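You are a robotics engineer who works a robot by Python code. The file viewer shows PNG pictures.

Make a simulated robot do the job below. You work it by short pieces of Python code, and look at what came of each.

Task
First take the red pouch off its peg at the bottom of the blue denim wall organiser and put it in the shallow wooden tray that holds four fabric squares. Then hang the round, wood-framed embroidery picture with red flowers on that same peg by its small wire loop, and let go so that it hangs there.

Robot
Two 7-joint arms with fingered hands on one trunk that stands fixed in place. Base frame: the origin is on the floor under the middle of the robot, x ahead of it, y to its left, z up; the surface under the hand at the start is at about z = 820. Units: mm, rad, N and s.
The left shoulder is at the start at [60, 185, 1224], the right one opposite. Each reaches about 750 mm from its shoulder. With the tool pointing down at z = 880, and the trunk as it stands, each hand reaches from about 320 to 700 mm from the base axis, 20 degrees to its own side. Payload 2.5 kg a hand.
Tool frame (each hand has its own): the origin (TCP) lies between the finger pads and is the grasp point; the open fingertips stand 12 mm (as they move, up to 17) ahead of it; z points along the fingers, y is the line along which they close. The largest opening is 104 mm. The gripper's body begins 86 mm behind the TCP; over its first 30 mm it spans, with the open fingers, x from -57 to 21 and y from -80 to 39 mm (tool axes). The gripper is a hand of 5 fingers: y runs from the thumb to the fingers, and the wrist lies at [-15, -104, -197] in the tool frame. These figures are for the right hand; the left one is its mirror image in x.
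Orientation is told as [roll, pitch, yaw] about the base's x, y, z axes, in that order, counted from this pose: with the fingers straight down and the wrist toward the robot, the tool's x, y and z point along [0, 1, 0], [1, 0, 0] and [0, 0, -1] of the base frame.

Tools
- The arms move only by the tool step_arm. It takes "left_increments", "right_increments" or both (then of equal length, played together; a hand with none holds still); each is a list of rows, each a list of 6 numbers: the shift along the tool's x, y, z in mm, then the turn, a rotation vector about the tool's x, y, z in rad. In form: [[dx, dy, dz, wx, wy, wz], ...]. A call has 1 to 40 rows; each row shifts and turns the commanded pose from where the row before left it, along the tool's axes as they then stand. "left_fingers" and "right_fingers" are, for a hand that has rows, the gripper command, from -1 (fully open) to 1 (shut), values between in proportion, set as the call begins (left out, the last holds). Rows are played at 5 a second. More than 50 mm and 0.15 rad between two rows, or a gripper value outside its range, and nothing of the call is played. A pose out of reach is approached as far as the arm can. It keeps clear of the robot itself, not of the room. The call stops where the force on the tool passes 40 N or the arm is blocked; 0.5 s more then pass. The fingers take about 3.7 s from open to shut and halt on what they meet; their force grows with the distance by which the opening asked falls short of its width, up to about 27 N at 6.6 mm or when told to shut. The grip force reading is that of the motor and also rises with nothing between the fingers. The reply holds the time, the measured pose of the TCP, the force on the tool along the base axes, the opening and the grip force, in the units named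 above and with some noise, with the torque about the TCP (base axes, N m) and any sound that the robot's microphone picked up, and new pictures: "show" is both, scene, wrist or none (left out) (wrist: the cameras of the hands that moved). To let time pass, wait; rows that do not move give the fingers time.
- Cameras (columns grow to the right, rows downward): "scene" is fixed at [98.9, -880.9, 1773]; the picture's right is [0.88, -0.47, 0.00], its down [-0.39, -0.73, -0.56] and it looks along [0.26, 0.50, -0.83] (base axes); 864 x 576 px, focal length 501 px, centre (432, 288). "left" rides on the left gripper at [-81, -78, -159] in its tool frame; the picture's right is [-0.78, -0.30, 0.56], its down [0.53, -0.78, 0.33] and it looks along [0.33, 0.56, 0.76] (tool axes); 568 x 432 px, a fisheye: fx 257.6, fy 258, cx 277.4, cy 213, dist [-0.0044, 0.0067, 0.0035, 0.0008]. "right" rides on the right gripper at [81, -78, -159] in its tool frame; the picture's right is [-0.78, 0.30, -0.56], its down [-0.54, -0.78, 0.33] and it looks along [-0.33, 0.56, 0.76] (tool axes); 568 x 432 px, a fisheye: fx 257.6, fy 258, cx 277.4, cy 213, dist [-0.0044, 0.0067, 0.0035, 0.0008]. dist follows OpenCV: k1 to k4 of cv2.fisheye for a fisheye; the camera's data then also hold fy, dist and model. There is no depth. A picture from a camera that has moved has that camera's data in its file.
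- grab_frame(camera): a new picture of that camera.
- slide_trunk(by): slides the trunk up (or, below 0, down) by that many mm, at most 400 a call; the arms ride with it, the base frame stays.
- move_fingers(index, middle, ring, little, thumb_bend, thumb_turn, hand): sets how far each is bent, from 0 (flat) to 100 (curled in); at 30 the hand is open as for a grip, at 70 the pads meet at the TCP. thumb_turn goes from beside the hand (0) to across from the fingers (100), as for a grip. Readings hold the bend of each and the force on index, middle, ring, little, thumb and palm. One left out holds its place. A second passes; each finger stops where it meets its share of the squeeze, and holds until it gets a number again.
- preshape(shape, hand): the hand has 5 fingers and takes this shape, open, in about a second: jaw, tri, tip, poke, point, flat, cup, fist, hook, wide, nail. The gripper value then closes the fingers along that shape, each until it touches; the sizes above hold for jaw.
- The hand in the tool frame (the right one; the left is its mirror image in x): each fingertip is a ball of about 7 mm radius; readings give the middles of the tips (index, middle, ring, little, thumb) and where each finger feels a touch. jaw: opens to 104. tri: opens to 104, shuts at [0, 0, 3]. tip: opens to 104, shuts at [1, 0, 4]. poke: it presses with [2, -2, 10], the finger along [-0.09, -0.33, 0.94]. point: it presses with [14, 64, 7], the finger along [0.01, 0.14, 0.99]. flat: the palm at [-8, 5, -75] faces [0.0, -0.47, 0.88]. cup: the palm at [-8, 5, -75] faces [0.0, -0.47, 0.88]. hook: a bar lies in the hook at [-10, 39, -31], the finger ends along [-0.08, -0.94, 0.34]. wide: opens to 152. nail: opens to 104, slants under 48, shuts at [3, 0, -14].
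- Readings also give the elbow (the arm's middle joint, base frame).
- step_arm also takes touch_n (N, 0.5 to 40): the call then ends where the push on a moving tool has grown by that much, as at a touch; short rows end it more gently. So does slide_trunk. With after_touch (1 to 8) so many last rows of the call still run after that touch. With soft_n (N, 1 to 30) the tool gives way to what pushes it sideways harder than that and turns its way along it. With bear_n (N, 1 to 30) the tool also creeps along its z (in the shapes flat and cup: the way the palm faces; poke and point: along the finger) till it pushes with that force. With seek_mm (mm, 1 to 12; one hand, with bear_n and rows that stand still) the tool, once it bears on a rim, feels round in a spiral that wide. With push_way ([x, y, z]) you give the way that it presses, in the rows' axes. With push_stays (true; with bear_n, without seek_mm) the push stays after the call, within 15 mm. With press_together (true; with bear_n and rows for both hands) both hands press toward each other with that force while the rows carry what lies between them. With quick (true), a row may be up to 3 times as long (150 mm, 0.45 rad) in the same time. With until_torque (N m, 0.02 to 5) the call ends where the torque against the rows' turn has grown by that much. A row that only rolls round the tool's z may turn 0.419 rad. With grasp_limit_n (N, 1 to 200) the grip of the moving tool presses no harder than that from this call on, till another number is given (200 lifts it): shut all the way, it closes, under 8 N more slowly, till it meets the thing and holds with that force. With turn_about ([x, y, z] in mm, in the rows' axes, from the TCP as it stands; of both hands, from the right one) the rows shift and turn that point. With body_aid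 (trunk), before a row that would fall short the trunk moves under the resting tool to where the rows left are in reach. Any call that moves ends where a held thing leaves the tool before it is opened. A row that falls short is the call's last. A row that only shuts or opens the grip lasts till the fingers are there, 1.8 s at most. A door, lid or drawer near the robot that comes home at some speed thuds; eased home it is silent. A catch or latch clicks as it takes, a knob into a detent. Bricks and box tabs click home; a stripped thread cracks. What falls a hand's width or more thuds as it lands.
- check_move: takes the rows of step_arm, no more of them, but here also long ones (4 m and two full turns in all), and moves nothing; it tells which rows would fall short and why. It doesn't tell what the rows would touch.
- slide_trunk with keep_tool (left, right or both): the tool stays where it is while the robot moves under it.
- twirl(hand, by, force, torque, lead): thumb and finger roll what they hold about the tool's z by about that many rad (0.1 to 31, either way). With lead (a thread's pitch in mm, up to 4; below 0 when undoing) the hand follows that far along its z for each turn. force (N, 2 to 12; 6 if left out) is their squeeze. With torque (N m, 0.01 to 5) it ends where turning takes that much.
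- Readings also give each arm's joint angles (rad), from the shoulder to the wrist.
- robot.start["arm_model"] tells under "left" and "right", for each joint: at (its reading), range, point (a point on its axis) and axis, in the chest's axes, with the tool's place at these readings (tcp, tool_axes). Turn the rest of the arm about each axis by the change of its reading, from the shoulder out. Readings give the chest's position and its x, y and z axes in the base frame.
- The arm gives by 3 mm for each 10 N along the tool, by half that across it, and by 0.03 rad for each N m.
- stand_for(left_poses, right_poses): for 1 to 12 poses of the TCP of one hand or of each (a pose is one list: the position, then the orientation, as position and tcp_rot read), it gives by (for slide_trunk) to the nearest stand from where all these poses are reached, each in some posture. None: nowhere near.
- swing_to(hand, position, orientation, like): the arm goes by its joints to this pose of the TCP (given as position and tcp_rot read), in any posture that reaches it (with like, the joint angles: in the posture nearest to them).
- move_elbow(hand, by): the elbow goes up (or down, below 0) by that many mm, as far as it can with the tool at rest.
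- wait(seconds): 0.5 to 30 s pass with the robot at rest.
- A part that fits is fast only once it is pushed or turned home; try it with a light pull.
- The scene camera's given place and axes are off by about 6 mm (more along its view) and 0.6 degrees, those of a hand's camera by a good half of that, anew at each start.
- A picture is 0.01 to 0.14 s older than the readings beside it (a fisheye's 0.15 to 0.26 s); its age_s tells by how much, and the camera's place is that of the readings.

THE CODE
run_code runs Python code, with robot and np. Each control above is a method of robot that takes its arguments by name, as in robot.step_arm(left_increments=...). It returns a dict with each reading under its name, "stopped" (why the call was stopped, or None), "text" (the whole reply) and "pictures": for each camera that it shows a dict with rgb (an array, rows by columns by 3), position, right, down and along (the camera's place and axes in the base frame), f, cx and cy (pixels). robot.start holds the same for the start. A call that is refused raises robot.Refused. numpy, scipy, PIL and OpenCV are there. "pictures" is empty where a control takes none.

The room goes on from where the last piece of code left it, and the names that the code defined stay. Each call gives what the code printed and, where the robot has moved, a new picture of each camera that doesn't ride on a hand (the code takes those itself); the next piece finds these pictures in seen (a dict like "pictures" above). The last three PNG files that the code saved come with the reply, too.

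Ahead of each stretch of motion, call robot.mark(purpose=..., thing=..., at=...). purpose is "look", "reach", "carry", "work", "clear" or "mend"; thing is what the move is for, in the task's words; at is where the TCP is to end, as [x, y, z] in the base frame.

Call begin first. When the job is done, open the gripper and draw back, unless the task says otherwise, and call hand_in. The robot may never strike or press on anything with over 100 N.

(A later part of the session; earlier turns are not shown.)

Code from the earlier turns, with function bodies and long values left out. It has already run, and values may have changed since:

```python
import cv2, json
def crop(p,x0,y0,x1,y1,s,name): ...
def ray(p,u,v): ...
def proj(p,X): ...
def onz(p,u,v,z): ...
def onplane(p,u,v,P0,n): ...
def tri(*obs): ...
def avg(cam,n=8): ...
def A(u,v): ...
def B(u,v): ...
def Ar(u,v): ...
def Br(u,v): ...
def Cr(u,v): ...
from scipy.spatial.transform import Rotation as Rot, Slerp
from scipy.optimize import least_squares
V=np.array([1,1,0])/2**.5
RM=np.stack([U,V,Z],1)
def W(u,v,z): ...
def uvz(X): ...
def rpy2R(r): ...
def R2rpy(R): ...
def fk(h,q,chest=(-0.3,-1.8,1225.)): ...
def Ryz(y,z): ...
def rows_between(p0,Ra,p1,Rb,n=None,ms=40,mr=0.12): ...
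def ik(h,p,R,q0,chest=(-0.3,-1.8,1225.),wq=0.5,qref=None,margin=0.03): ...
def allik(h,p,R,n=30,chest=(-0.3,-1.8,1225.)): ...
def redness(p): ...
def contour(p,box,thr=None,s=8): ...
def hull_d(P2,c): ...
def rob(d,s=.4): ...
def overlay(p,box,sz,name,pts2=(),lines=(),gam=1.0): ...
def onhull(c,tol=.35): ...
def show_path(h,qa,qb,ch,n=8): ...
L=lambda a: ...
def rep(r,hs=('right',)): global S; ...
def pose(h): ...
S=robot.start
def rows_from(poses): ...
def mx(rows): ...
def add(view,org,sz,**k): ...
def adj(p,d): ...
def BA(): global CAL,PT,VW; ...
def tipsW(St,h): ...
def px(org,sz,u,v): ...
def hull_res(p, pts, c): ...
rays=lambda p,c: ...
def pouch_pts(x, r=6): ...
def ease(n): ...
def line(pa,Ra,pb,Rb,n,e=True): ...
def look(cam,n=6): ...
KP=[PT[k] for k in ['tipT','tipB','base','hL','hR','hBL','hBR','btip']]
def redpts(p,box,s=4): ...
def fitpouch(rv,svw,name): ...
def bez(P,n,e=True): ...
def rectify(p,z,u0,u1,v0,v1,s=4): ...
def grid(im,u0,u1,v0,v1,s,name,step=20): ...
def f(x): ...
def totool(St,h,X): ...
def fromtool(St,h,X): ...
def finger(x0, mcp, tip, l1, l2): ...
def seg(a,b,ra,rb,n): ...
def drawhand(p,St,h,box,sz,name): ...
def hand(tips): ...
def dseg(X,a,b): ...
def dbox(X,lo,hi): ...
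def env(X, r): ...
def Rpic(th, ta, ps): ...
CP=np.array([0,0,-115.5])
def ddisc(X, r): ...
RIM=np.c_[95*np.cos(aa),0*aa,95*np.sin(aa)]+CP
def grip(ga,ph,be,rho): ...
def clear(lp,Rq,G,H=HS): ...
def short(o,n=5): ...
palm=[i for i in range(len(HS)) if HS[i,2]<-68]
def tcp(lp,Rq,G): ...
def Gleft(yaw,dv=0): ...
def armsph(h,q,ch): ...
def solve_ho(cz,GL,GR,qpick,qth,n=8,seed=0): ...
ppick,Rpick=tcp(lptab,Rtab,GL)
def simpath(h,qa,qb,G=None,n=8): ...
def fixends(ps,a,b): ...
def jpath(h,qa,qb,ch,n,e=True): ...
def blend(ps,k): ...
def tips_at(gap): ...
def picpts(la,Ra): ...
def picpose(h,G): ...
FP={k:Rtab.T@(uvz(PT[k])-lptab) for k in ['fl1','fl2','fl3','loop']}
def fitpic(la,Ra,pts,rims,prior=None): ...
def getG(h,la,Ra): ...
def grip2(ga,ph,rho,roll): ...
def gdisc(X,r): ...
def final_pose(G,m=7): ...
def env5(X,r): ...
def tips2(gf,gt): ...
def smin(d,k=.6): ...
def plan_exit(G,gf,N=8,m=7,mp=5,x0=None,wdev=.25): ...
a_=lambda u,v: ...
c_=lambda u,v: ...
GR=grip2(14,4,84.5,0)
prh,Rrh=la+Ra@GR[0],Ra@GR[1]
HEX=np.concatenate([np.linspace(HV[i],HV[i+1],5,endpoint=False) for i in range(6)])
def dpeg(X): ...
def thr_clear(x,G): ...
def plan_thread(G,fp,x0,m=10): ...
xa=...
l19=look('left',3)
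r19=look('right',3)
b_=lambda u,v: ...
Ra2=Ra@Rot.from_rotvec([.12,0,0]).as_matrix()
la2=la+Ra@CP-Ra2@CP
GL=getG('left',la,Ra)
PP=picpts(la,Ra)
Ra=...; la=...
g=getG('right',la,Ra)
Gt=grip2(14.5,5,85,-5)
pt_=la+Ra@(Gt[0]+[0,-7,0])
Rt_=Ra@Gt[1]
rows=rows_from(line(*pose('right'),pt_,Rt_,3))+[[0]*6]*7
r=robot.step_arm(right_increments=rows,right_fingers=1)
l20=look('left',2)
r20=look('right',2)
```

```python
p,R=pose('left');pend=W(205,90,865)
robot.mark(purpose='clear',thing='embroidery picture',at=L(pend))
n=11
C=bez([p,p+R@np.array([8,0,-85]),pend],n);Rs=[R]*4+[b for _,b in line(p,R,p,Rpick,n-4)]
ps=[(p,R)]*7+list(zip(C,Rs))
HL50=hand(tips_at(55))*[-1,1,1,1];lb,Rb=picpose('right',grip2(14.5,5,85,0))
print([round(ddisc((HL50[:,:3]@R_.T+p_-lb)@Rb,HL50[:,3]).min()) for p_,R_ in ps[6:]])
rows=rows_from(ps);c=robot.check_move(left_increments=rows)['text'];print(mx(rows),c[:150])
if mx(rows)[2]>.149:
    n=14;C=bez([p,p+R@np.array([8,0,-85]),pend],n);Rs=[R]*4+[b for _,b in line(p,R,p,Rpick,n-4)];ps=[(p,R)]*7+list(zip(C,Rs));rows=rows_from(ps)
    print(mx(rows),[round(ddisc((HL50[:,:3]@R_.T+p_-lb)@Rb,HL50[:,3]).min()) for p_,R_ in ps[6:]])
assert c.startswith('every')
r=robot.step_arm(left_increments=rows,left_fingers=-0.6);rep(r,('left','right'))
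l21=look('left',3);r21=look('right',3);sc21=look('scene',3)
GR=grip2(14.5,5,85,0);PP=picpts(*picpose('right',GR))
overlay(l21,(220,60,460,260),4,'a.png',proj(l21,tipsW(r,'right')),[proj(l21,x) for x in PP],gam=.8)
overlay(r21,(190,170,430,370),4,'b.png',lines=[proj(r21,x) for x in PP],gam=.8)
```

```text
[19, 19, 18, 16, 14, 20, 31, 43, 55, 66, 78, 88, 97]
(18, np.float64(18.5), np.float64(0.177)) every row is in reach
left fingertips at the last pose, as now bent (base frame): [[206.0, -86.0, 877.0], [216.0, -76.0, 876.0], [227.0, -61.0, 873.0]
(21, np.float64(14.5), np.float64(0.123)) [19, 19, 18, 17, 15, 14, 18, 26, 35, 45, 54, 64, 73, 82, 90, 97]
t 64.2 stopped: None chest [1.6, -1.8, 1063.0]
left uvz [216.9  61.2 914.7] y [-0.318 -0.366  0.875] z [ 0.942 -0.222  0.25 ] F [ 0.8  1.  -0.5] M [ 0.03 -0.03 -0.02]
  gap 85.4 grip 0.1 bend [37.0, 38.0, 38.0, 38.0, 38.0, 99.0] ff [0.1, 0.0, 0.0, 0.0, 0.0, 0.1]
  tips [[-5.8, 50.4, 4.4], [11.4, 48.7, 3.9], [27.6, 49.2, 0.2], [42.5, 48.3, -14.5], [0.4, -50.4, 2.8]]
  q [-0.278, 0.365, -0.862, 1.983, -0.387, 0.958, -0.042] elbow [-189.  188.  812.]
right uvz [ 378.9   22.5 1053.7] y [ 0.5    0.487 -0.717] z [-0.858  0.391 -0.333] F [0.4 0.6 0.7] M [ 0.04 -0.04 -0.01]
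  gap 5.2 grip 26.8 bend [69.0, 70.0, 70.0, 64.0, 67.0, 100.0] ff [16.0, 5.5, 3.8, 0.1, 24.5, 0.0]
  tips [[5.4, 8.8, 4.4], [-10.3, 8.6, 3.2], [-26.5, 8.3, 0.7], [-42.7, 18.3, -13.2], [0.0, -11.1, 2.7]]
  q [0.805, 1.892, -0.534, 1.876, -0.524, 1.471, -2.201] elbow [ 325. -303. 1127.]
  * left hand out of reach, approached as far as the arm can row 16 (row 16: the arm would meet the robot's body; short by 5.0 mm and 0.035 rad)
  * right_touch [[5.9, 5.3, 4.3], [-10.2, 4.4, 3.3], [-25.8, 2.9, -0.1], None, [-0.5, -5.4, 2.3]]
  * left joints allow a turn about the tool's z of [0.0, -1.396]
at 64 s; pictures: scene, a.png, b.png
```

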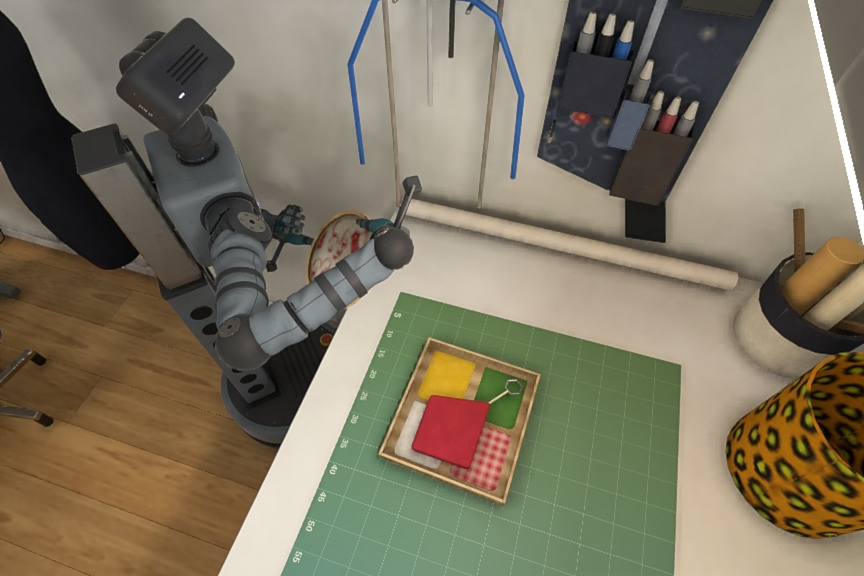

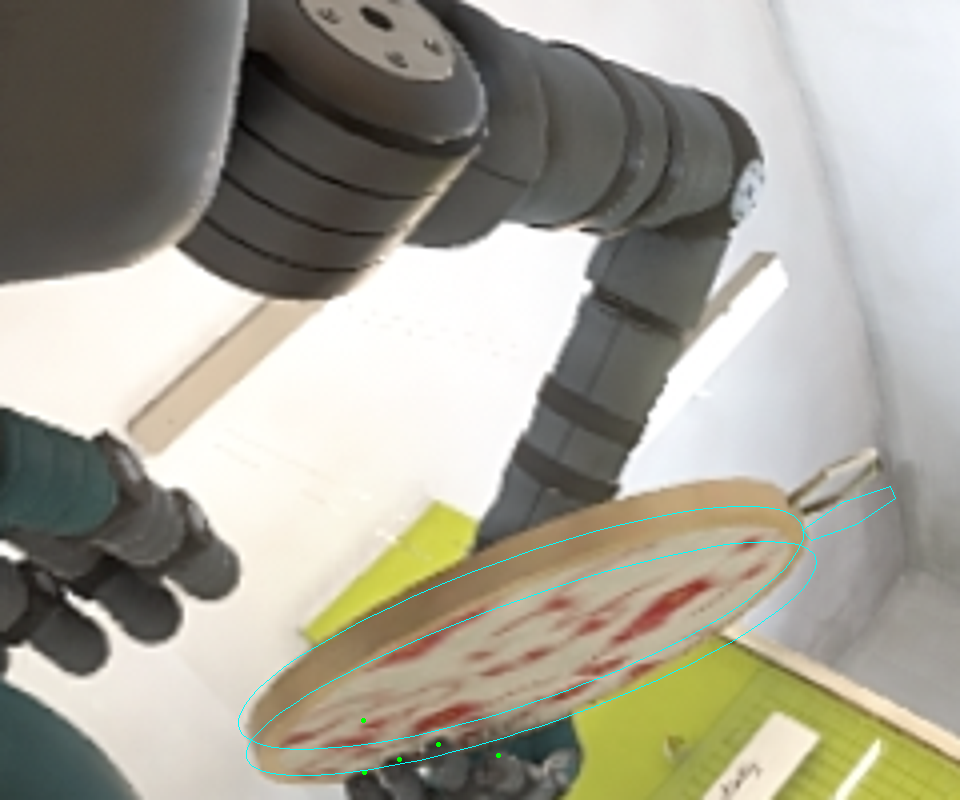

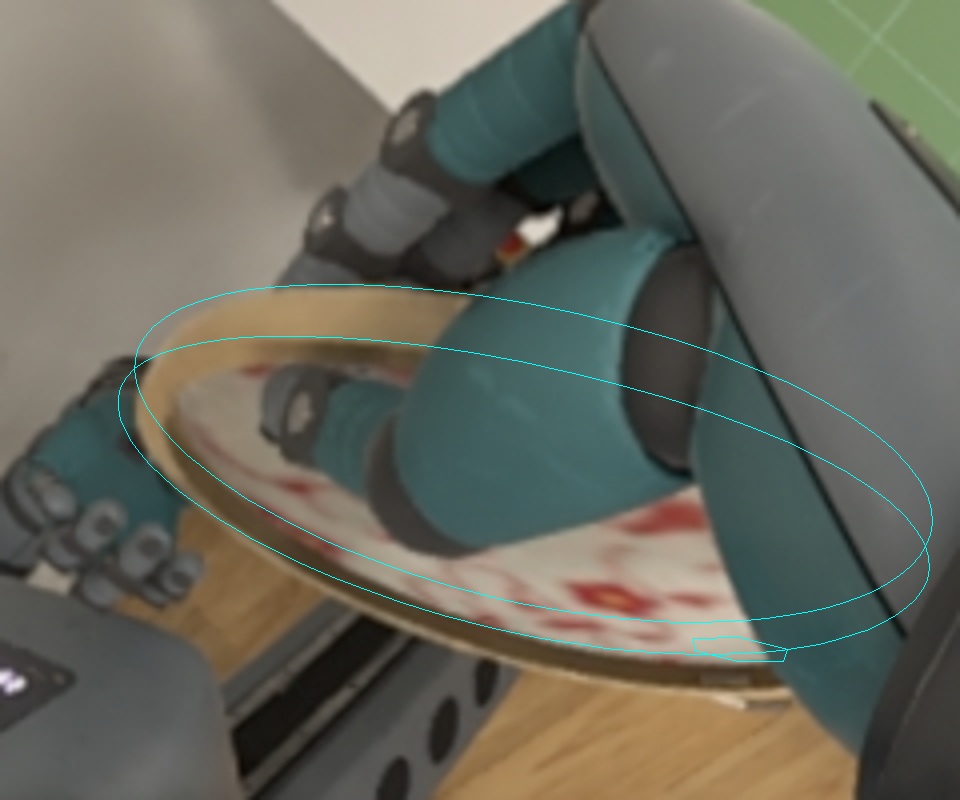

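```python
b_=lambda u,v:px((220,60),4,u,v);c_=lambda u,v:px((190,170),4,u,v)
la,Ra=fitpic(*picpose('right',grip2(14.5,5,85,-4)),[(l21,'loop',b_(835,483)),(r21,'fl1',c_(613,598)),(r21,'loop',c_(745,699))],
 [(l21,5.3,[b_(740,511),b_(805,535),b_(720,635),b_(570,718),b_(320,785)]),(l21,-5.3,[b_(300,655),b_(480,552),b_(730,478)]),
  (r21,5.3,[c_(350,288),c_(450,295),c_(200,318)]),(r21,-5.3,[c_(135,415),c_(230,540),c_(450,648),c_(680,697),c_(330,342)])])
GR=getG('right',la,Ra);print(GR,np.degrees(Rot.from_matrix(grip2(14.5,5,85,0)[1].T@GR[1]).as_rotvec()))
PP=picpts(la,Ra)
overlay(l21,(220,60,460,260),4,'a.png',lines=[proj(l21,x) for x in PP],gam=.8)
overlay(r21,(190,170,430,370),4,'b.png',lines=[proj(r21,x) for x in PP],gam=.8)
HS=hand(np.array(S['right_fingertips']))
s,(fp,lp,p0,R0_,D),(ce,cp)=plan_exit(GR,25);print(fp,ce.min(),cp.min());xexit=s.x
Da=plan_thread(GR,fp,xa)
ch=np.array(S['chest position']);qR=np.array(S['right_joint angles'])
pre=np.r_[676,190,1152,Da[0,3:]]
qRpt,e=ik('right',*tcp(pre[:3],Rpic(*pre[3:]),GR),np.array([.75,.95,-.7,1.,.3,.6,-1.6]),ch);print(qRpt,e)
simpath('right',qR,qRpt,GR,10)
```

```text
fit [ 5.7 -4.6  1.4] [-1.2  1.6 -0.5] [ 0.2 -1.9  0.4  1.1  0.  -1.8  0.1  1.  -0.6 -1.6 -2.4  0.5  0.9  0.2
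 -0.1 -0.4 -0.8 -0.5  0.5  1.1  1.8 -0.5]
(array([ -11.655,    1.914, -199.572]), array([[ 0.115, -0.001,  0.993],
       [-0.048,  0.999,  0.007],
       [-0.992, -0.048,  0.114]])) [-0.349 -1.582 -2.758]
[264.307   0.49    5.431   2.338] 6.5011877420792015 4.8531948604622315
cost 22.25404686436483
[[ 676.   225.2 1152.    41.    16.8  -10.3   13.8   29.5   84.3   58.9
    15.3]
 [ 676.   246.2 1151.9   39.5   17.1  -10.2   13.    19.    63.4   38.9
     5.8]
 [ 676.   265.3 1149.7   37.1   17.6   -9.9   10.3   12.5   44.5   21.6
     7.1]
 [ 676.   279.3 1149.1   32.2   18.5   -9.3   10.4   10.5   30.8   10.
     7.5]
 [ 676.   284.9 1149.1   24.1   18.3   -8.    11.    12.2   25.1   15.2
     7.6]
 [ 676.   284.2 1149.1   15.1   15.5   -5.8   11.    15.1   24.4   26.8
     8.2]
 [ 676.   278.2 1149.     7.2   10.3   -2.6   11.    16.    28.4   32.4
     9. ]
 [ 676.   264.3 1147.     0.5    5.4    2.3    8.4    6.1   39.8   41.9
     8.7]]
[ 0.654  0.739 -0.3    0.975  0.361  0.387 -1.961] 0.0025416589255036334
   [ 378.   24. 1055.] z [-0.86  0.39 -0.34] {'torso': 162.0, 'table': 188.2} [ 347.  -34. 1002.] up [-0.24 -0.75 -0.61] face [-0.49 -0.45  0.75] {'torso': 110.3}
   [ 401.   61. 1087.] z [-0.85  0.5  -0.16] {'torso': 165.4, 'blueL': 191.6} [ 361.   16. 1027.] up [-0.35 -0.6  -0.72] face [-0.45 -0.56  0.69] {'torso': 126.2}
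   [ 430.   88. 1120.] z [-0.82  0.58  0.05] {'torso': 167.2, 'tan': 176.0} [ 379.   59. 1059.] up [-0.49 -0.42 -0.76] face [-0.41 -0.66  0.63] {'blueL': 96.6}
   [ 465.  108. 1151.] z [-0.74  0.61  0.28] {'blue': 143.7, 'tan': 149.1} [ 404.   93. 1094.] up [-0.63 -0.24 -0.74] face [-0.38 -0.73  0.57] {'blueL': 79.3}
   [ 508.  119. 1175.] z [-0.62  0.6   0.5 ] {'blue': 112.3, 'tan': 125.9} [ 437.  118. 1129.] up [-0.77 -0.07 -0.64] face [-0.35 -0.79  0.51] {'blueL': 82.2}
   [ 558.  123. 1188.] z [-0.45  0.56  0.69] {'blue': 89.2, 'tan': 120.0} [ 479.  135. 1158.] up [-0.88  0.08 -0.48] face [-0.32 -0.83  0.45] {'tanL': 86.0}
   [ 611.  122. 1186.] z [-0.25  0.49  0.84] {'blue': 77.1, 'tan': 118.9} [ 530.  143. 1175.] up [-0.94  0.21 -0.26] face [-0.3  -0.86  0.4 ] {'blue': 62.0}
   [ 666.  120. 1167.] z [-0.01  0.39  0.92] {'blue': 73.3, 'tray': 105.3} [ 586.  146. 1178.] up [-0.96  0.29 -0.01] face [-0.27 -0.89  0.37] {'blue': 44.5}
   [ 717.  118. 1129.] z [0.24 0.28 0.93] {'tray': 77.8, 'table': 84.6} [ 644.  147. 1162.] up [-0.91  0.34  0.25] face [-0.25 -0.91  0.34] {'blue': 31.8}
   [ 759.  119. 1073.] z [0.49 0.18 0.85] {'tray': 51.3, 'table': 64.3} [ 699.  148. 1125.] up [-0.79  0.35  0.51] face [-0.21 -0.93  0.31] {'blue': 38.5}
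   [ 788.  125. 1000.] z [0.7 0.1 0.7] {'table': 12.8, 'tray': 28.5} [ 746.  152. 1069.] up [-0.61  0.33  0.72] face [-0.17 -0.94  0.29] {'blue': 56.6}
at 64 s; pictures: a.png, b.png
```

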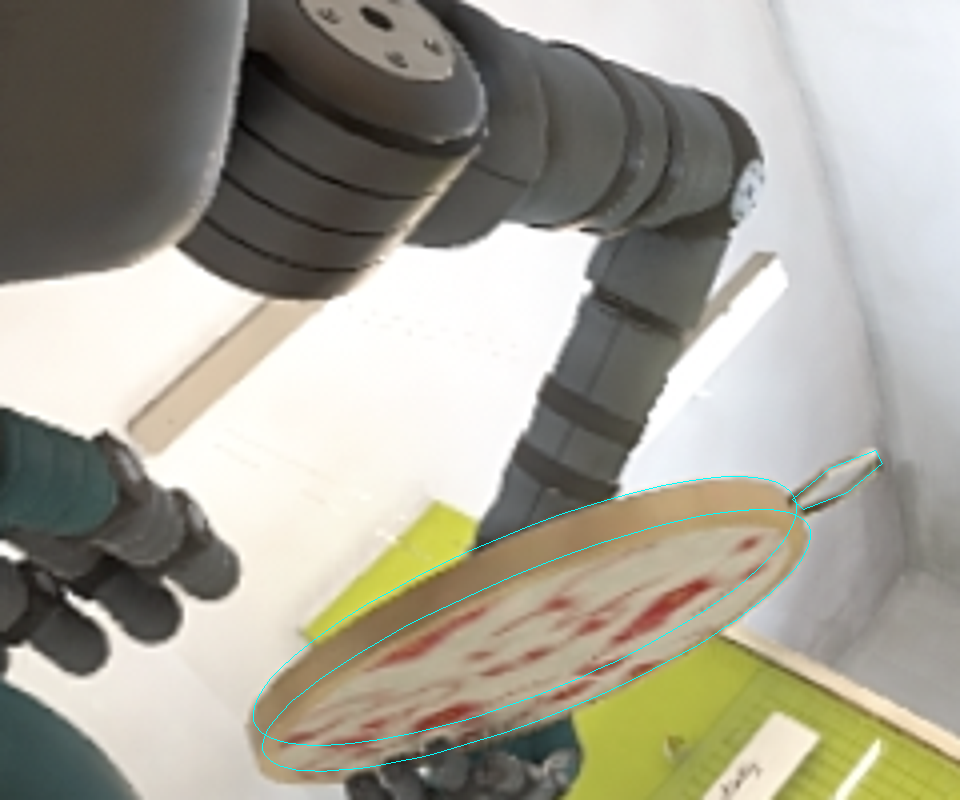

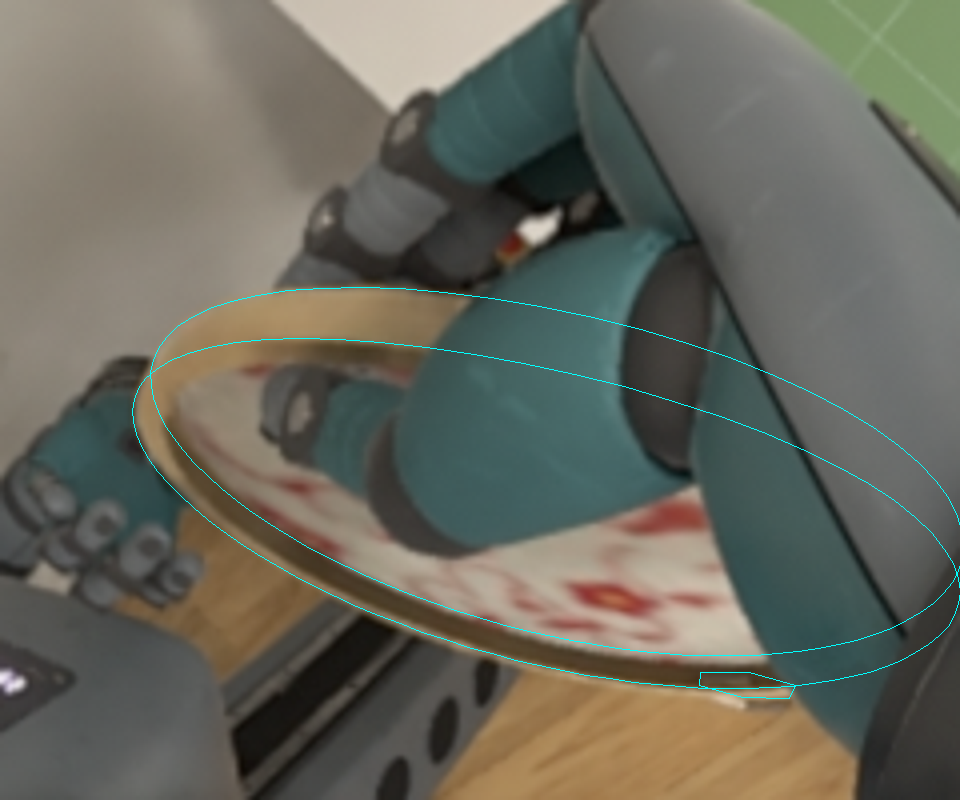

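```python
pre=np.r_[676,195,1182,36,20,-9]
pe,Re=tcp(pre[:3],Rpic(*pre[3:]),GR)
qRpt,e=ik('right',pe,Re,np.array([.9,1.05,-.9,1.,.6,.5,-1.9]),ch);print(qRpt,e,uvz(fk('right',qRpt,ch)[2][3]))
n=28
ps=fixends(jpath('right',qR,qRpt,ch,n),pose('right'),(pe,Re))
ALLP=np.r_[RIM,HEX]
for k in (.4,0):
    pb=blend(ps,k);rows=rows_from(pb)
    cl=[min(v.min() for v in env(uvz(ALLP@(R_@GR[1].T).T+p_-R_@GR[1].T@GR[0]),6).values()) for p_,R_ in pb]
    ce=[min(v.min() for v in env(uvz(HS[:,:3]@R_.T+p_),HS[:,3]).values()) for p_,R_ in pb]
    th=[tcp(d[:3],Rpic(*d[3:]),GR) for d in Da]
    c=robot.check_move(right_increments=rows+rows_from([pb[-1]]+th))['text'];print(k,mx(rows),min(cl),min(ce),c[:200])
    if c.startswith('every') and min(cl)>22 and min(ce)>30 and mx(rows)[2]<.149: break
else: raise Exception('no')
robot.mark(purpose='carry',thing='embroidery picture',at=L(th[-1][0]))
r=robot.step_arm(right_increments=rows);rep(r)
r22=look('right',4);sc22=look('scene',6);l22=look('left',3)
PP=picpts(*picpose('right',GR))
overlay(sc22,(500,95,650,245),7,'a.png',proj(sc22,KP[:3]),[proj(sc22,x) for x in PP],gam=.8)
overlay(r22,(190,170,430,390),4,'b.png',proj(r22,KP[:3]),[proj(r22,x) for x in PP],gam=.8)
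overlay(l22,(0,0,568,432),2,'c.png',proj(l22,KP[:3]),[proj(l22,x) for x in PP],gam=.8)
```

```text
[ 0.559  0.818 -0.227  1.26   0.582  0.1   -2.113] 0.0051195622008667245 [ 393.81  -142.839  914.62 ]
0.4 (28, np.float64(22.1), np.float64(0.12)) 21.96210176369094 49.10023402200295 every row is in reach
right fingertips at the last pose, as now bent (base frame): [[655.0, -294.0, 939.0], [654.0, -291.0, 954.0], [652.0, -286.0, 971.0], [649.0, -267.0, 983.0], [641.0, -307.0, 948.
0 (28, np.float64(26.3), np.float64(0.122)) 19.665003584500496 49.10023402200295 every row is in reach
right fingertips at the last pose, as now bent (base frame): [[655.0, -294.0, 939.0], [655.0, -290.0, 955.0], [652.0, -286.0, 971.0], [649.0, -267.0, 983.0], [641.0, -306.0, 948.
Traceback (most recent call last):
  File "code59", line 15, in <module>
    else: raise Exception('no')
          ^^^^^^^^^^^^^^^^^^^^^
Exception: no
at 64 s; pictures: scene
```

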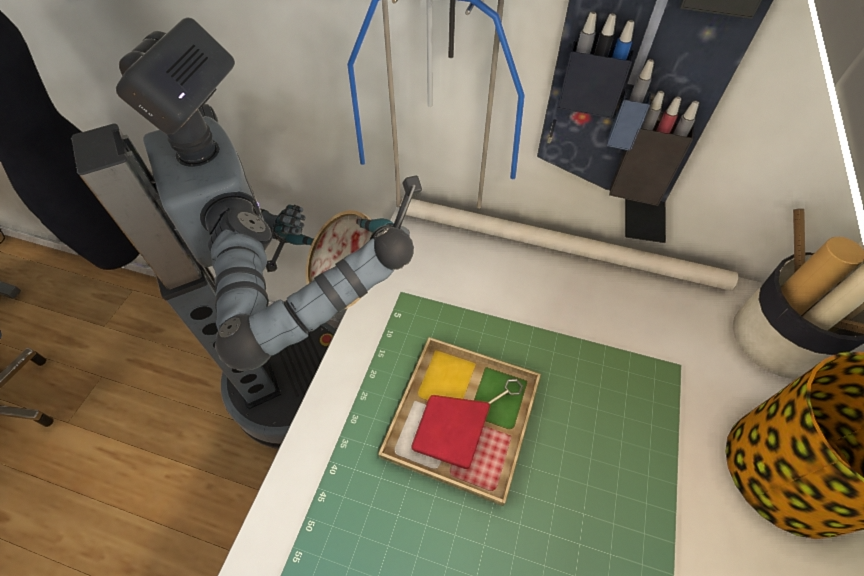

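```python
pb=[(p_-V*25*np.sin(np.pi*t**1.6),R_) for (p_,R_),t in zip(blend(ps,.4),ease(n))];rows=rows_from(pb)
cl=[min(v.min() for v in env(uvz(ALLP@(R_@GR[1].T).T+p_-R_@GR[1].T@GR[0]),6).values()) for p_,R_ in pb]
c=robot.check_move(right_increments=rows+rows_from([pb[-1]]+th))['text'];print(mx(rows),min(cl),c[:100])
assert c.startswith('every') and min(cl)>28
robot.mark(purpose='carry',thing='embroidery picture',at=L(th[-1][0]))
r=robot.step_arm(right_increments=rows[:23]);rep(r)
if r['stopped'] is None and r['right_elbow'][2]>945:
    r=robot.step_arm(right_increments=rows[23:]);rep(r)
r22=look('right',4);sc22=look('scene',6);l22=look('left',3)
PP=picpts(*picpose('right',GR))
overlay(sc22,(500,95,650,245),7,'a.png',proj(sc22,KP[:3]),[proj(sc22,x) for x in PP],gam=.8)
overlay(r22,(190,170,430,390),4,'b.png',proj(r22,KP[:3]),[proj(r22,x) for x in PP],gam=.8)
overlay(l22,(0,0,568,432),2,'c.png',proj(l22,KP[:3]),[proj(l22,x) for x in PP],gam=.8)
```

```text
(28, np.float64(22.1), np.float64(0.12)) 30.19157304960231 every row is in reach
right fingertips at the last pose, as now bent (base frame): [[655.0, -294.0, 
t 69.8 stopped: None chest [2.8, -2.9, 1062.4]
right uvz [ 728.5   99.8 1079.9] y [ 0.218  0.882 -0.419] z [0.512 0.262 0.818] F [ 0.3  0.1 -1. ] M [-0.01 -0.03  0.02]
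  gap 5.3 grip 27.1 bend [69.0, 70.0, 71.0, 64.0, 67.0, 100.0] ff [16.3, 5.9, 2.7, 0.0, 24.7, 0.0]
  tips [[5.4, 8.8, 4.4], [-9.5, 8.1, 2.5], [-26.9, 6.6, -1.3], [-42.3, 18.0, -13.1], [0.0, -11.1, 2.7]]
  q [0.737, 1.257, -0.817, 1.386, 1.15, 0.52, -2.48] elbow [ 406. -213. 1001.]
  * right_touch [[4.7, 4.9, 3.9], [-10.4, 2.7, 2.7], [-27.0, 0.5, -0.4], None, [0.1, -6.7, 2.3]]
  * right joints allow a turn about the tool's z of [0.873, 0.0]
t 71.2 stopped: None chest [2.8, -2.2, 1061.3]
right uvz [ 774.8  123.4 1021.6] y [ 0.174  0.908 -0.382] z [0.767 0.118 0.631] F [ 0.1  0.6 -0.6] M [-0.03 -0.03 -0.01]
  gap 5.3 grip 27.1 bend [69.0, 70.0, 71.0, 64.0, 67.0, 100.0] ff [16.6, 5.9, 2.7, 0.1, 24.8, 0.0]
  tips [[5.4, 8.8, 4.4], [-9.5, 8.1, 2.5], [-26.9, 6.6, -1.3], [-42.3, 18.0, -13.1], [0.0, -11.1, 2.7]]
  q [0.733, 1.031, -0.702, 1.276, 1.557, 0.321, -2.772] elbow [ 412. -170.  959.]
  * right_touch [[5.9, 4.6, 4.0], [-9.5, 2.8, 4.1], [-27.1, 1.1, -1.1], None, [-0.6, -6.5, 3.0]]
  * right joints allow a turn about the tool's z of [0.0, 0.0]
at 71 s; pictures: scene, a.png, b.png, c.png
```

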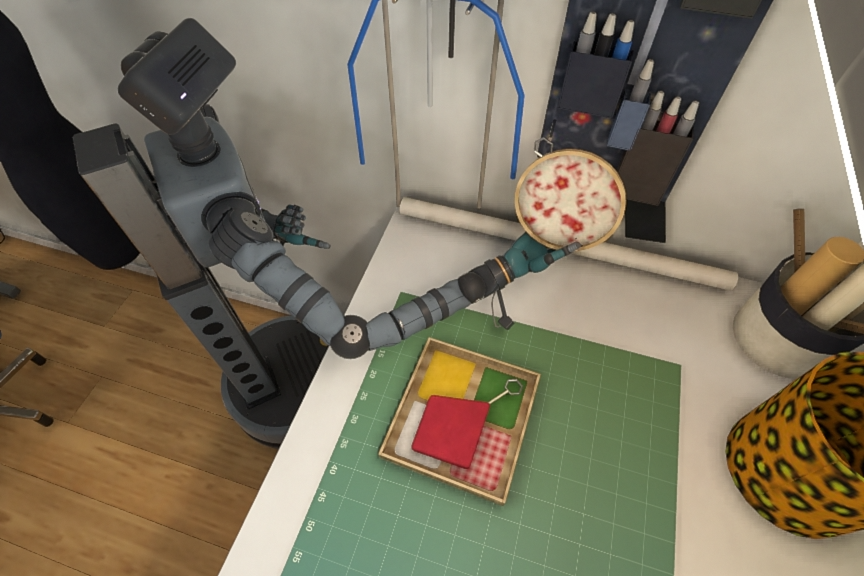

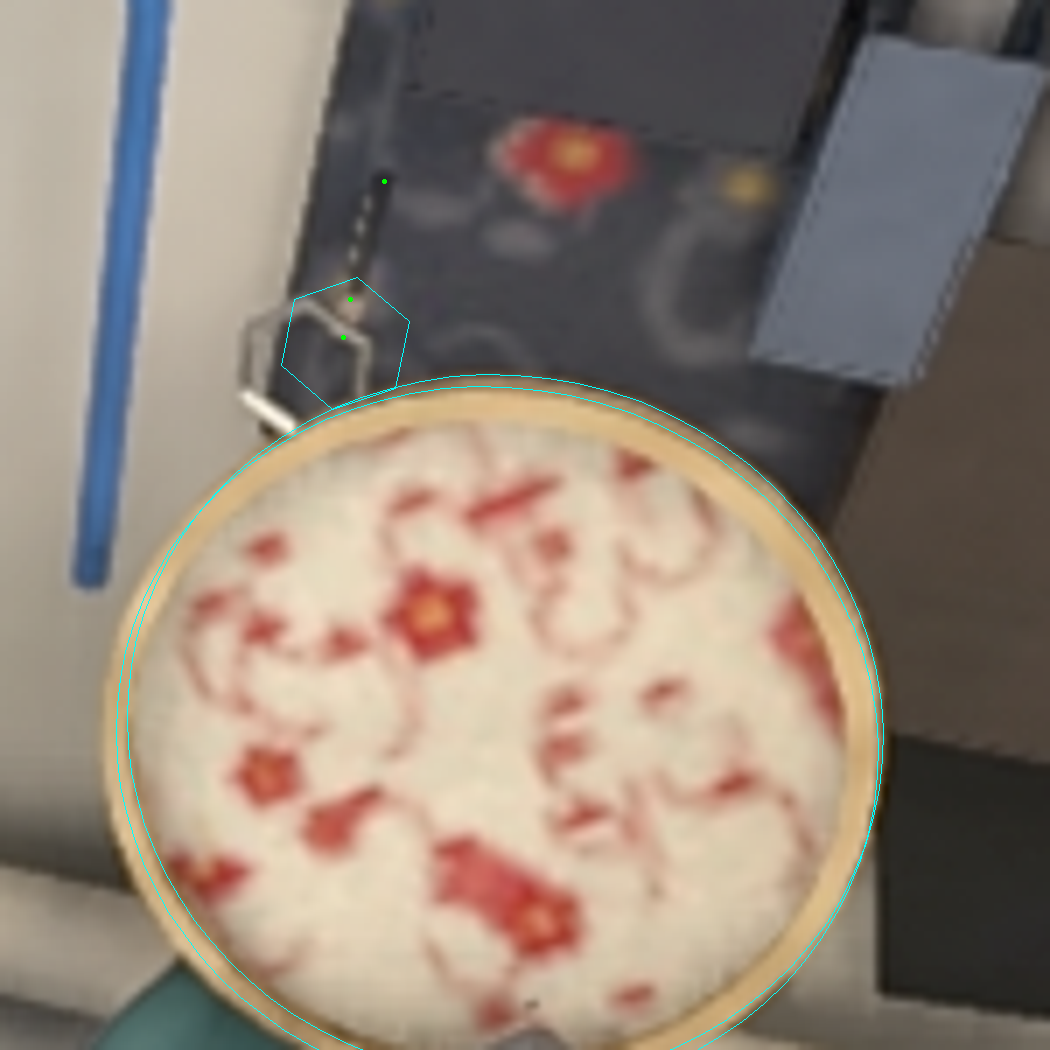

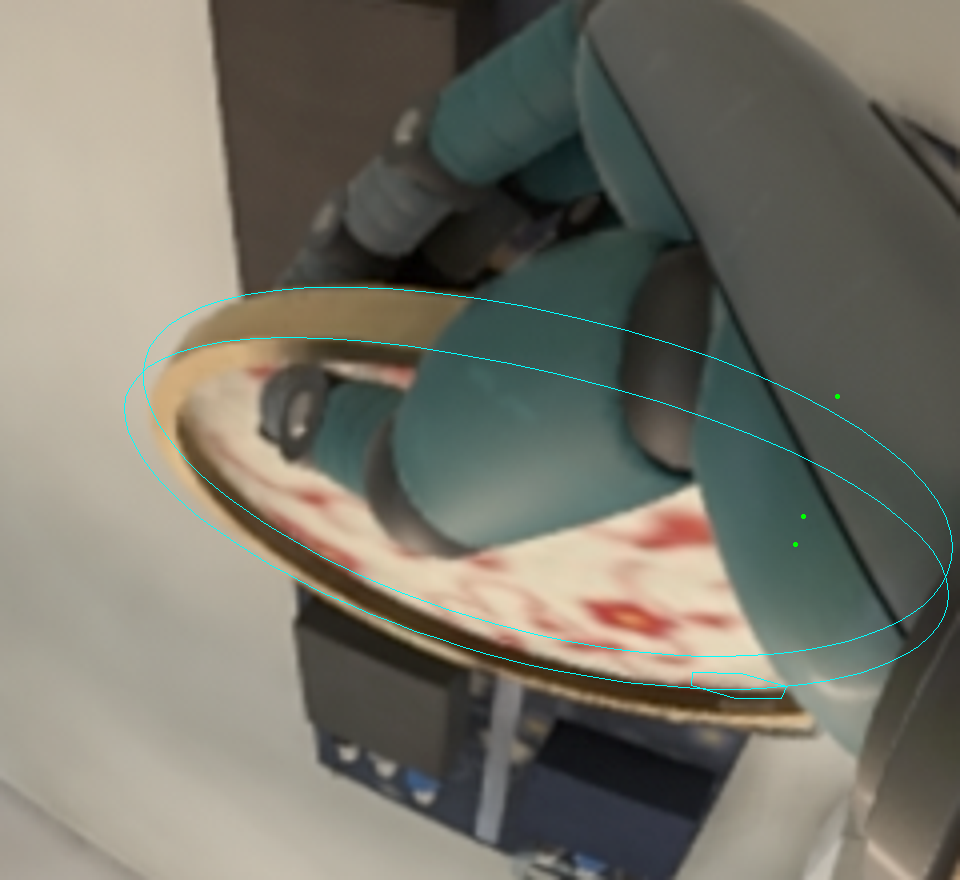

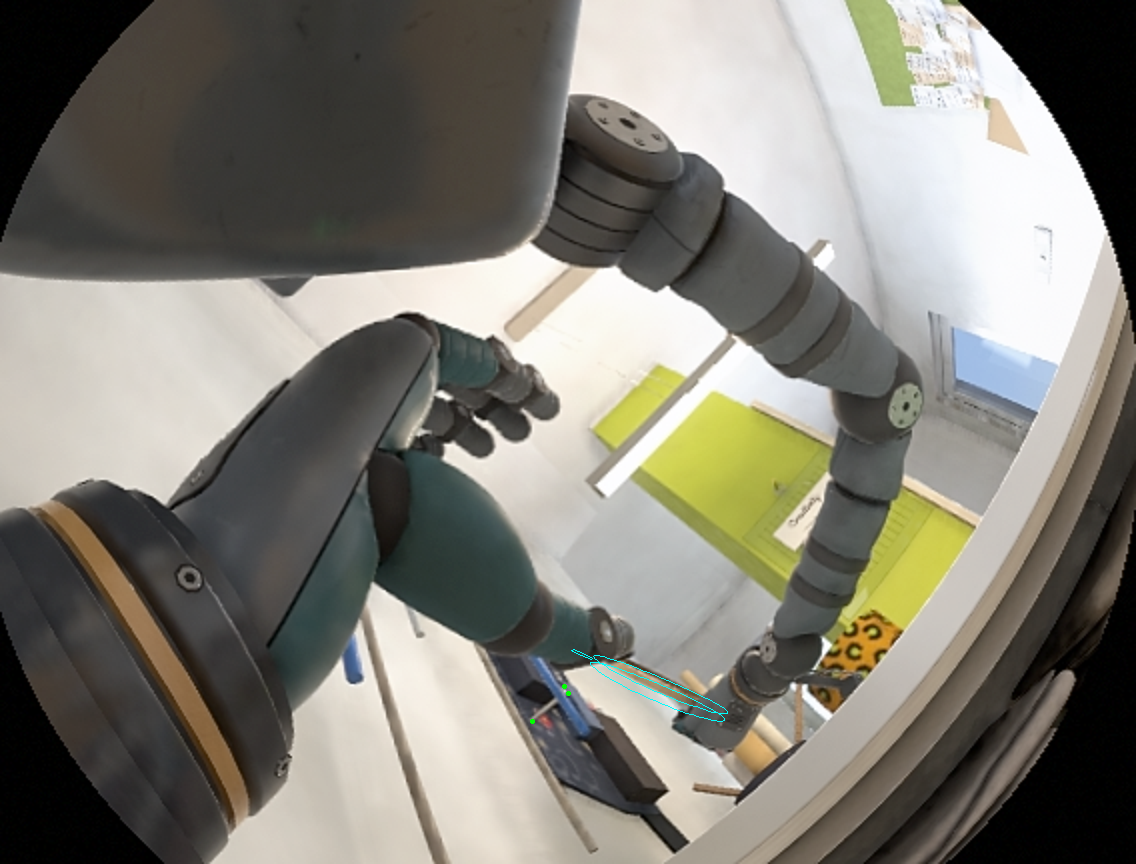

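```python
a_=lambda u,v:px((500,95),7,u,v)
def hexc(*q): return np.mean(q,0)
def rimpts(v,la,Ra,angs,w=5):
    # outer silhouette of the wooden frame by its colour
    im=v['rgb'].astype(np.float32);out=[];c=proj(v,la+Ra@CP)
    for a in np.radians(angs):
        qs=[proj(v,la+Ra@(CP+[100*np.cos(a),y,100*np.sin(a)])) for y in(-5.3,5.3)];i=int(np.linalg.norm(qs[1]-c)>np.linalg.norm(qs[0]-c));q=qs[i]
        d=(q-c)/np.linalg.norm(q-c);t=np.arange(-w,w+.01,.1);P_=(q+t[:,None]*d).astype(np.float32)
        s_=cv2.remap(im,P_[None,:,0],P_[None,:,1],cv2.INTER_CUBIC)[0];g=np.gradient(s_[:,0]-.5*s_[:,2])
        out.append(((-5.3,5.3)[i],P_[g.argmin()]))
    return [(v,y,[q for yy,q in out if yy==y]) for y in(-5.3,5.3)]
pts_=[(sc22,'fl1',a_(432,613)),(sc22,'fl2',a_(540,920)),(sc22,'fl3',a_(267,774)),(sc22,'loop',a_(305,368)),(r22,'fl1',c_(627,617))]
rims_=[(r22,5.3,[c_(350,285),c_(450,293),c_(205,318)]),(r22,-5.3,[c_(151,425),c_(240,543),c_(450,668),c_(700,724),c_(790,732)])]
la,Ra=fitpic(*picpose('right',GR),pts_,rims_)
la,Ra=fitpic(la,Ra,pts_,rims_+rimpts(sc22,la,Ra,[-40,-25,-10,5,20,35,50,65],2.5))
GR=getG('right',la,Ra);print(GR,np.degrees(Rot.from_matrix(grip2(14.5,5,85,0)[1].T@GR[1]).as_rotvec()),uvz(la))
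PP=picpts(la,Ra)
overlay(sc22,(500,110,650,260),7,'a.png',proj(sc22,KP[:3]),[proj(sc22,x) for x in PP],gam=.8)
overlay(r22,(190,170,430,390),4,'b.png',proj(r22,KP[:3]),[proj(r22,x) for x in PP],gam=.8)
overlay(l22,(250,290,400,400),7,'c.png',proj(l22,KP[:3]+[PT['btip']]),[proj(l22,x) for x in PP],gam=.8)
print('palm',ddisc(HS[palm,:3]@GR[1].T+GR[0],HS[palm,3]).min(), 'touch y',(np.array([t for t in S['right_touch'] if t])@GR[1].T+GR[0])[:,1])
```

```text
fit [-2.6 -2.1  3. ] [ 4.4 -4.2  1.5] [-0.8 -0.3 -0.6 -0.8 -0.4 -0.3 -1.4 -0.6 -2.5  2.8 -0.2  0.1 -1.5 -0.8
  0.1  1.   0.   1.1]
fit [ 0.4 -0.1 -0. ] [0.1 0.1 0.1] [-0.6 -0.2 -0.4 -0.7 -0.2 -0.2 -1.1 -0.6 -3.   2.8 -0.3  0.1 -1.7 -1.
  0.1  1.  -0.   1.   0.6  0.3  0.3 -0.3  0.3  0.1 -0.5 -0. ]
(array([ -17.513,   -0.941, -201.272]), array([[ 0.04 ,  0.02 ,  0.999],
       [-0.127,  0.992, -0.015],
       [-0.991, -0.127,  0.043]])) [ 0.683  2.612 -7.334] [ 667.681  184.606 1181.603]
palm 5.573778335215014 touch y [ 2.81   2.985  3.617 -7.356]
at 71 s; pictures: a.png, b.png, c.png
```

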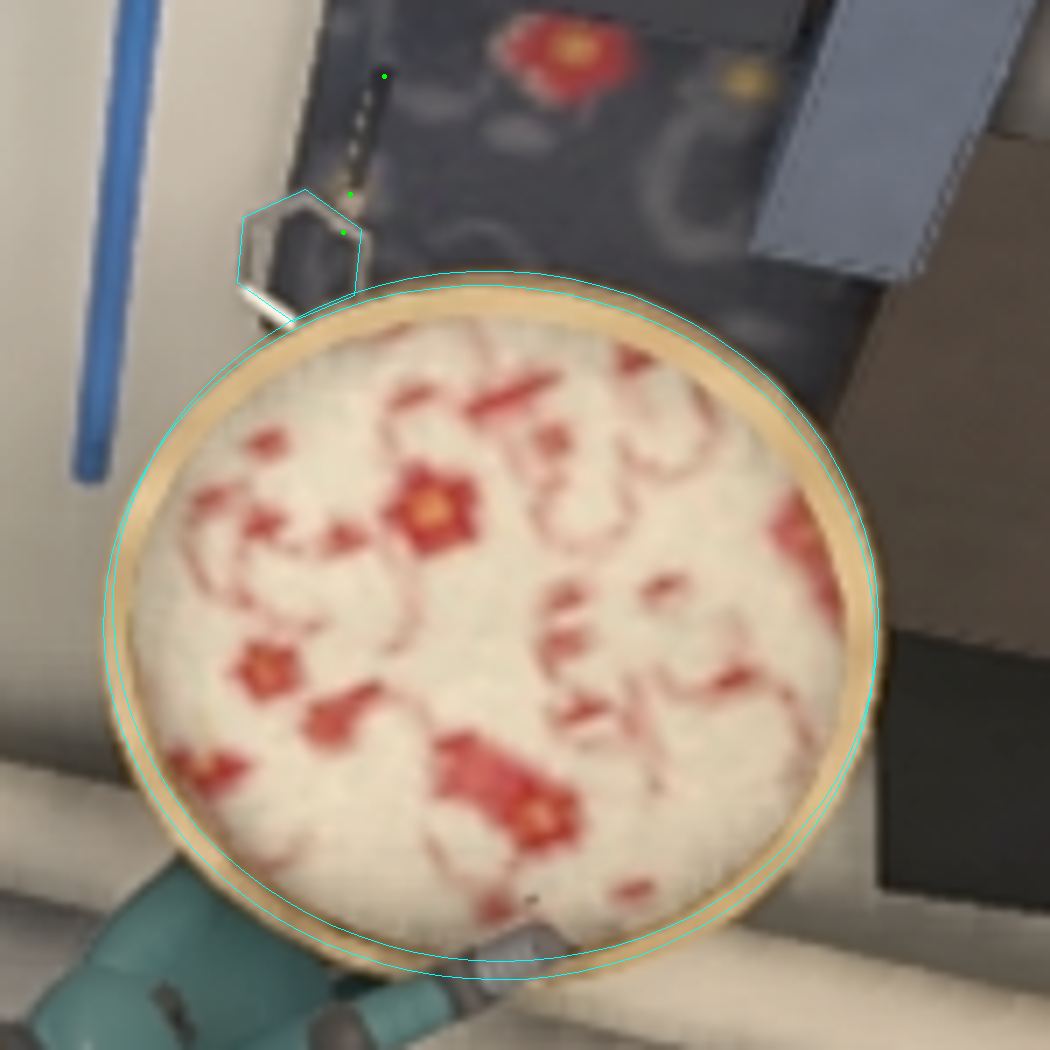

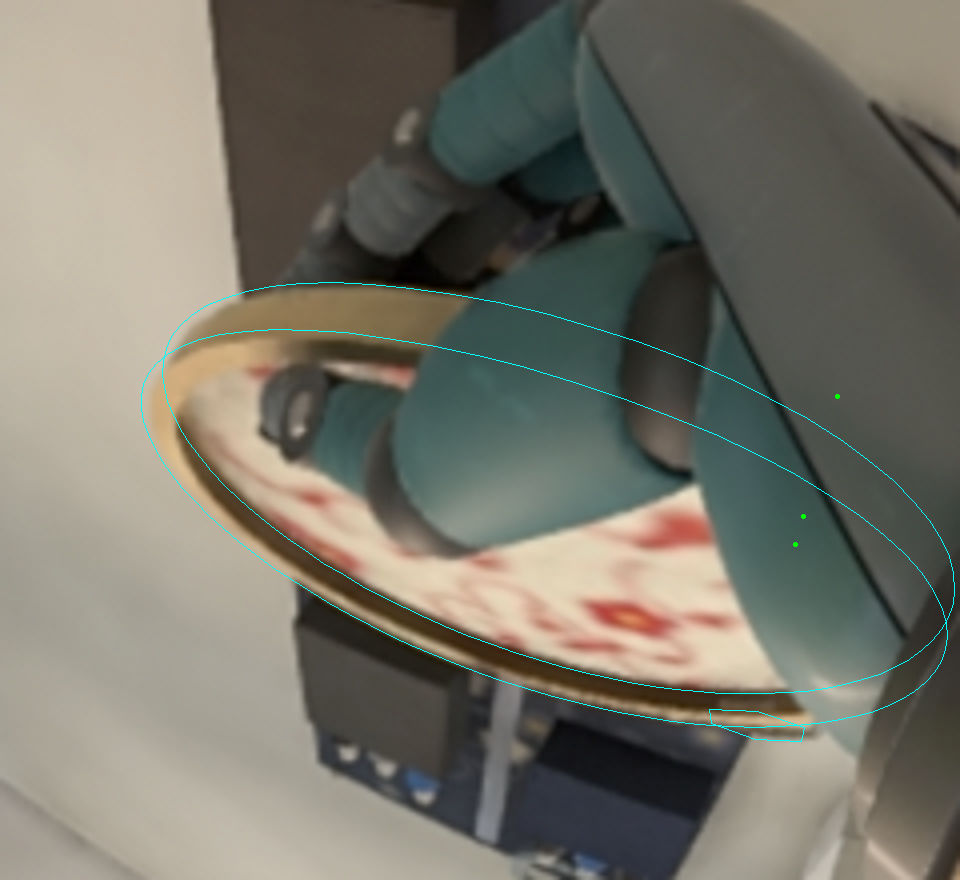

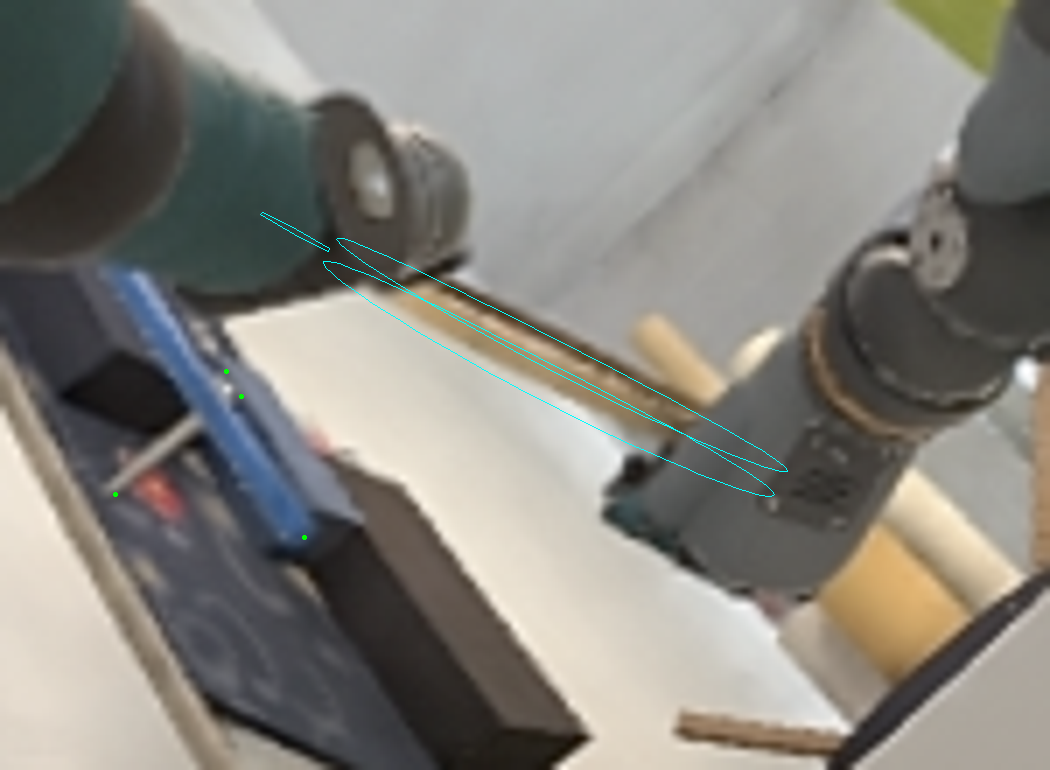

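```python
la=la+Ra@np.array([1.,-1.6,-.8]);GR=getG('right',la,Ra);print(uvz(la),proj(sc22,la+Ra@FP['loop']),a_(305,368))
HS=hand(np.array(S['right_fingertips']))
s,(fp,lp,p0,R0_,D),(ce,cp)=plan_exit(GR,25,x0=xexit);print(fp,ce.round(1),cp.round(1));xexit=s.x;print(D.round())
def plan_thread(G,fp,x0,m=np.array([14,12,10,10])):
    N=len(x0);end=np.r_[676,fp[0],1147,fp[1:]]
    def full(x):
        D=np.r_[x.reshape(N,6),[end]];return D,np.stack([np.interp(np.arange(3*N+1)/3,np.arange(N+1),D[:,j]) for j in range(6)],1)
    def f(x):
        D,D2=full(x);C=np.array([thr_clear(d,G) for d in D2[:-2]]);w=np.array([1,1,1,2,2,2])
        return np.r_[np.maximum(0,m-C[:,:4]).ravel(),(D[:,0]-676)*2,(D[:,2]-np.interp(D[:,1],[255,268],[1152,1149]))*1.5,(np.diff(D,axis=0)*w).ravel()*.08,(np.diff(D,2,axis=0)*w).ravel()*.1,D[0,1]-225,np.maximum(0,D[:,3]-37)]
    s=least_squares(f,np.array(x0,float).ravel(),max_nfev=60);D,D2=full(s.x)
    print('cost',s.cost);print(np.c_[D,np.array([thr_clear(d,G) for d in D])].round(1));return D
np.set_printoptions(linewidth=160)
Da=plan_thread(GR,fp,xa)
th=[tcp(d[:3],Rpic(*d[3:]),GR) for d in Da]
ex=[(RM@(p0+d[:3]),RM@Rot.from_rotvec(np.radians(d[3:])).as_matrix()@R0_) for d in D]
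allp=line(*pose('right'),*th[0],4)+th[1:]+ex
print(robot.check_move(right_increments=rows_from(allp))['text'][:300])
def ike(p,R,q0,ez):
    def f(q):
        pp,R_,pts,_=fk('right',q,ch);return np.r_[pp-p,200*Rot.from_matrix(R_@R.T).as_rotvec(),.1*(pts[3][2]-ez)]
    return least_squares(f,q0).x
for ez in (920,960,1020):
    q=np.array(S['right_joint angles']);print(ez);o=[]
    for p_,R_ in allp: q=ike(p_,R_,q,ez);o.append(q[4:])
    print(np.array(o).T.round(2))
```

```text
[ 668.825  182.976 1182.086] [542.495 146.99 ] (543.0714285714286, 147.07142857142856)
[258.158   3.831   2.157   1.101] [ 6.8  7.   7.1  7.1  7.   7.2  7.3  7.6  7.7  7.8  7.6  7.3  7.   7.3
  8.   9.9 11.9] [99.  99.  99.  99.   4.9  5.   5.   5.2  6.1  6.2  5.7  5.2  5.3  4.9
  5.   5.   6.3]
[[  0.   0.   0.   0.   0.   0.]
 [ -0.   1.  -8.  -5.   0.   2.]
 [ -1.   2. -15.  -9.  -0.   4.]
 [ -2.   0. -21. -13.  -0.   6.]
 [ -3.  -3. -26. -17.  -0.   7.]
 [ -4.  -7. -31. -20.  -0.   8.]
 [ -5. -12. -36. -24.  -0.   8.]
 [ -6. -18. -39. -26.  -1.   9.]
 [ -7. -26. -42. -27.  -1.   9.]]
cost 31.31438613359709
[[ 676.   225.2 1152.    37.    16.6   -9.5   15.    24.7   84.3   59.4   15.4]
 [ 676.   246.1 1152.    37.1   16.7   -9.5   15.5   15.4   63.3   38.9    5.7]
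 [ 676.   264.9 1149.7   37.1   16.9   -9.4   14.    12.9   44.5   21.1    7.1]
 [ 676.   278.  1149.    33.8   17.4   -9.4   14.3   12.9   31.8   10.     7.7]
 [ 676.   282.4 1149.    26.5   16.9   -8.4   14.8   13.    27.2   13.3    7.8]
 [ 676.   279.9 1149.    18.    13.9   -6.4   14.9   14.5   28.3   24.5    8.4]
 [ 676.   272.3 1149.    10.3    8.4   -3.3   14.6   14.2   33.6   29.4    9. ]
 [ 676.   258.2 1147.     3.8    2.2    1.1    7.4    6.6   45.    36.5    7.1]]
every row is in reach
right fingertips at the last pose, as now bent (base frame): [[634.0, -309.0, 886.0], [637.0, -301.0, 899.0], [637.0, -291.0, 914.0], [637.0, -268.0, 918.0], [625.0, -318.0, 903.0]]
920
[[ 0.87  1.19  1.44  1.57  1.62  1.6   1.57  1.93  2.36  2.58  2.69  2.78  2.75  2.85  2.95  3.04  3.13  3.2   3.25  3.27  3.29]
 [ 0.12  0.15  0.21  0.28  0.32  0.32  0.32  0.37  0.51  0.66  0.74  0.74  0.74  0.7   0.67  0.67  0.68  0.7   0.72  0.74  0.75]
 [-2.36 -2.67 -2.91 -3.03 -3.07 -3.09 -3.09 -3.4  -3.7  -3.77 -3.71 -3.62 -3.58 -3.72 -3.86 -4.   -4.12 -4.23 -4.31 -4.36 -4.39]]
960
[[ 1.5   1.6   1.72  1.8   1.85  1.86  1.86  2.08  2.4   2.61  2.71  2.78  2.75  2.82  2.9   2.99  3.07  3.14  3.2   3.22  3.24]
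 [ 0.31  0.36  0.42  0.48  0.52  0.53  0.53  0.56  0.65  0.76  0.82  0.81  0.81  0.75  0.72  0.7   0.69  0.7   0.71  0.72  0.72]
 [-2.72 -2.81 -2.91 -2.97 -2.99 -3.01 -3.02 -3.21 -3.44 -3.51 -3.46 -3.37 -3.32 -3.44 -3.57 -3.7  -3.82 -3.93 -4.02 -4.07 -4.11]]
1020
[[ 1.82  1.89  1.98  2.06  2.12  2.15  2.19  2.31  2.52  2.69  2.78  2.81  2.78  2.82  2.87  2.93  3.    3.06  3.12  3.15  3.16]
 [ 0.59  0.63  0.68  0.74  0.78  0.78  0.79  0.79  0.82  0.89  0.93  0.9   0.91  0.84  0.78  0.74  0.72  0.71  0.7   0.71  0.71]
 [-2.67 -2.71 -2.76 -2.79 -2.81 -2.81 -2.81 -2.94 -3.12 -3.18 -3.13 -3.04 -2.99 -3.09 -3.19 -3.3  -3.41 -3.52 -3.61 -3.67 -3.71]]
at 71 s; pictures: scene
```

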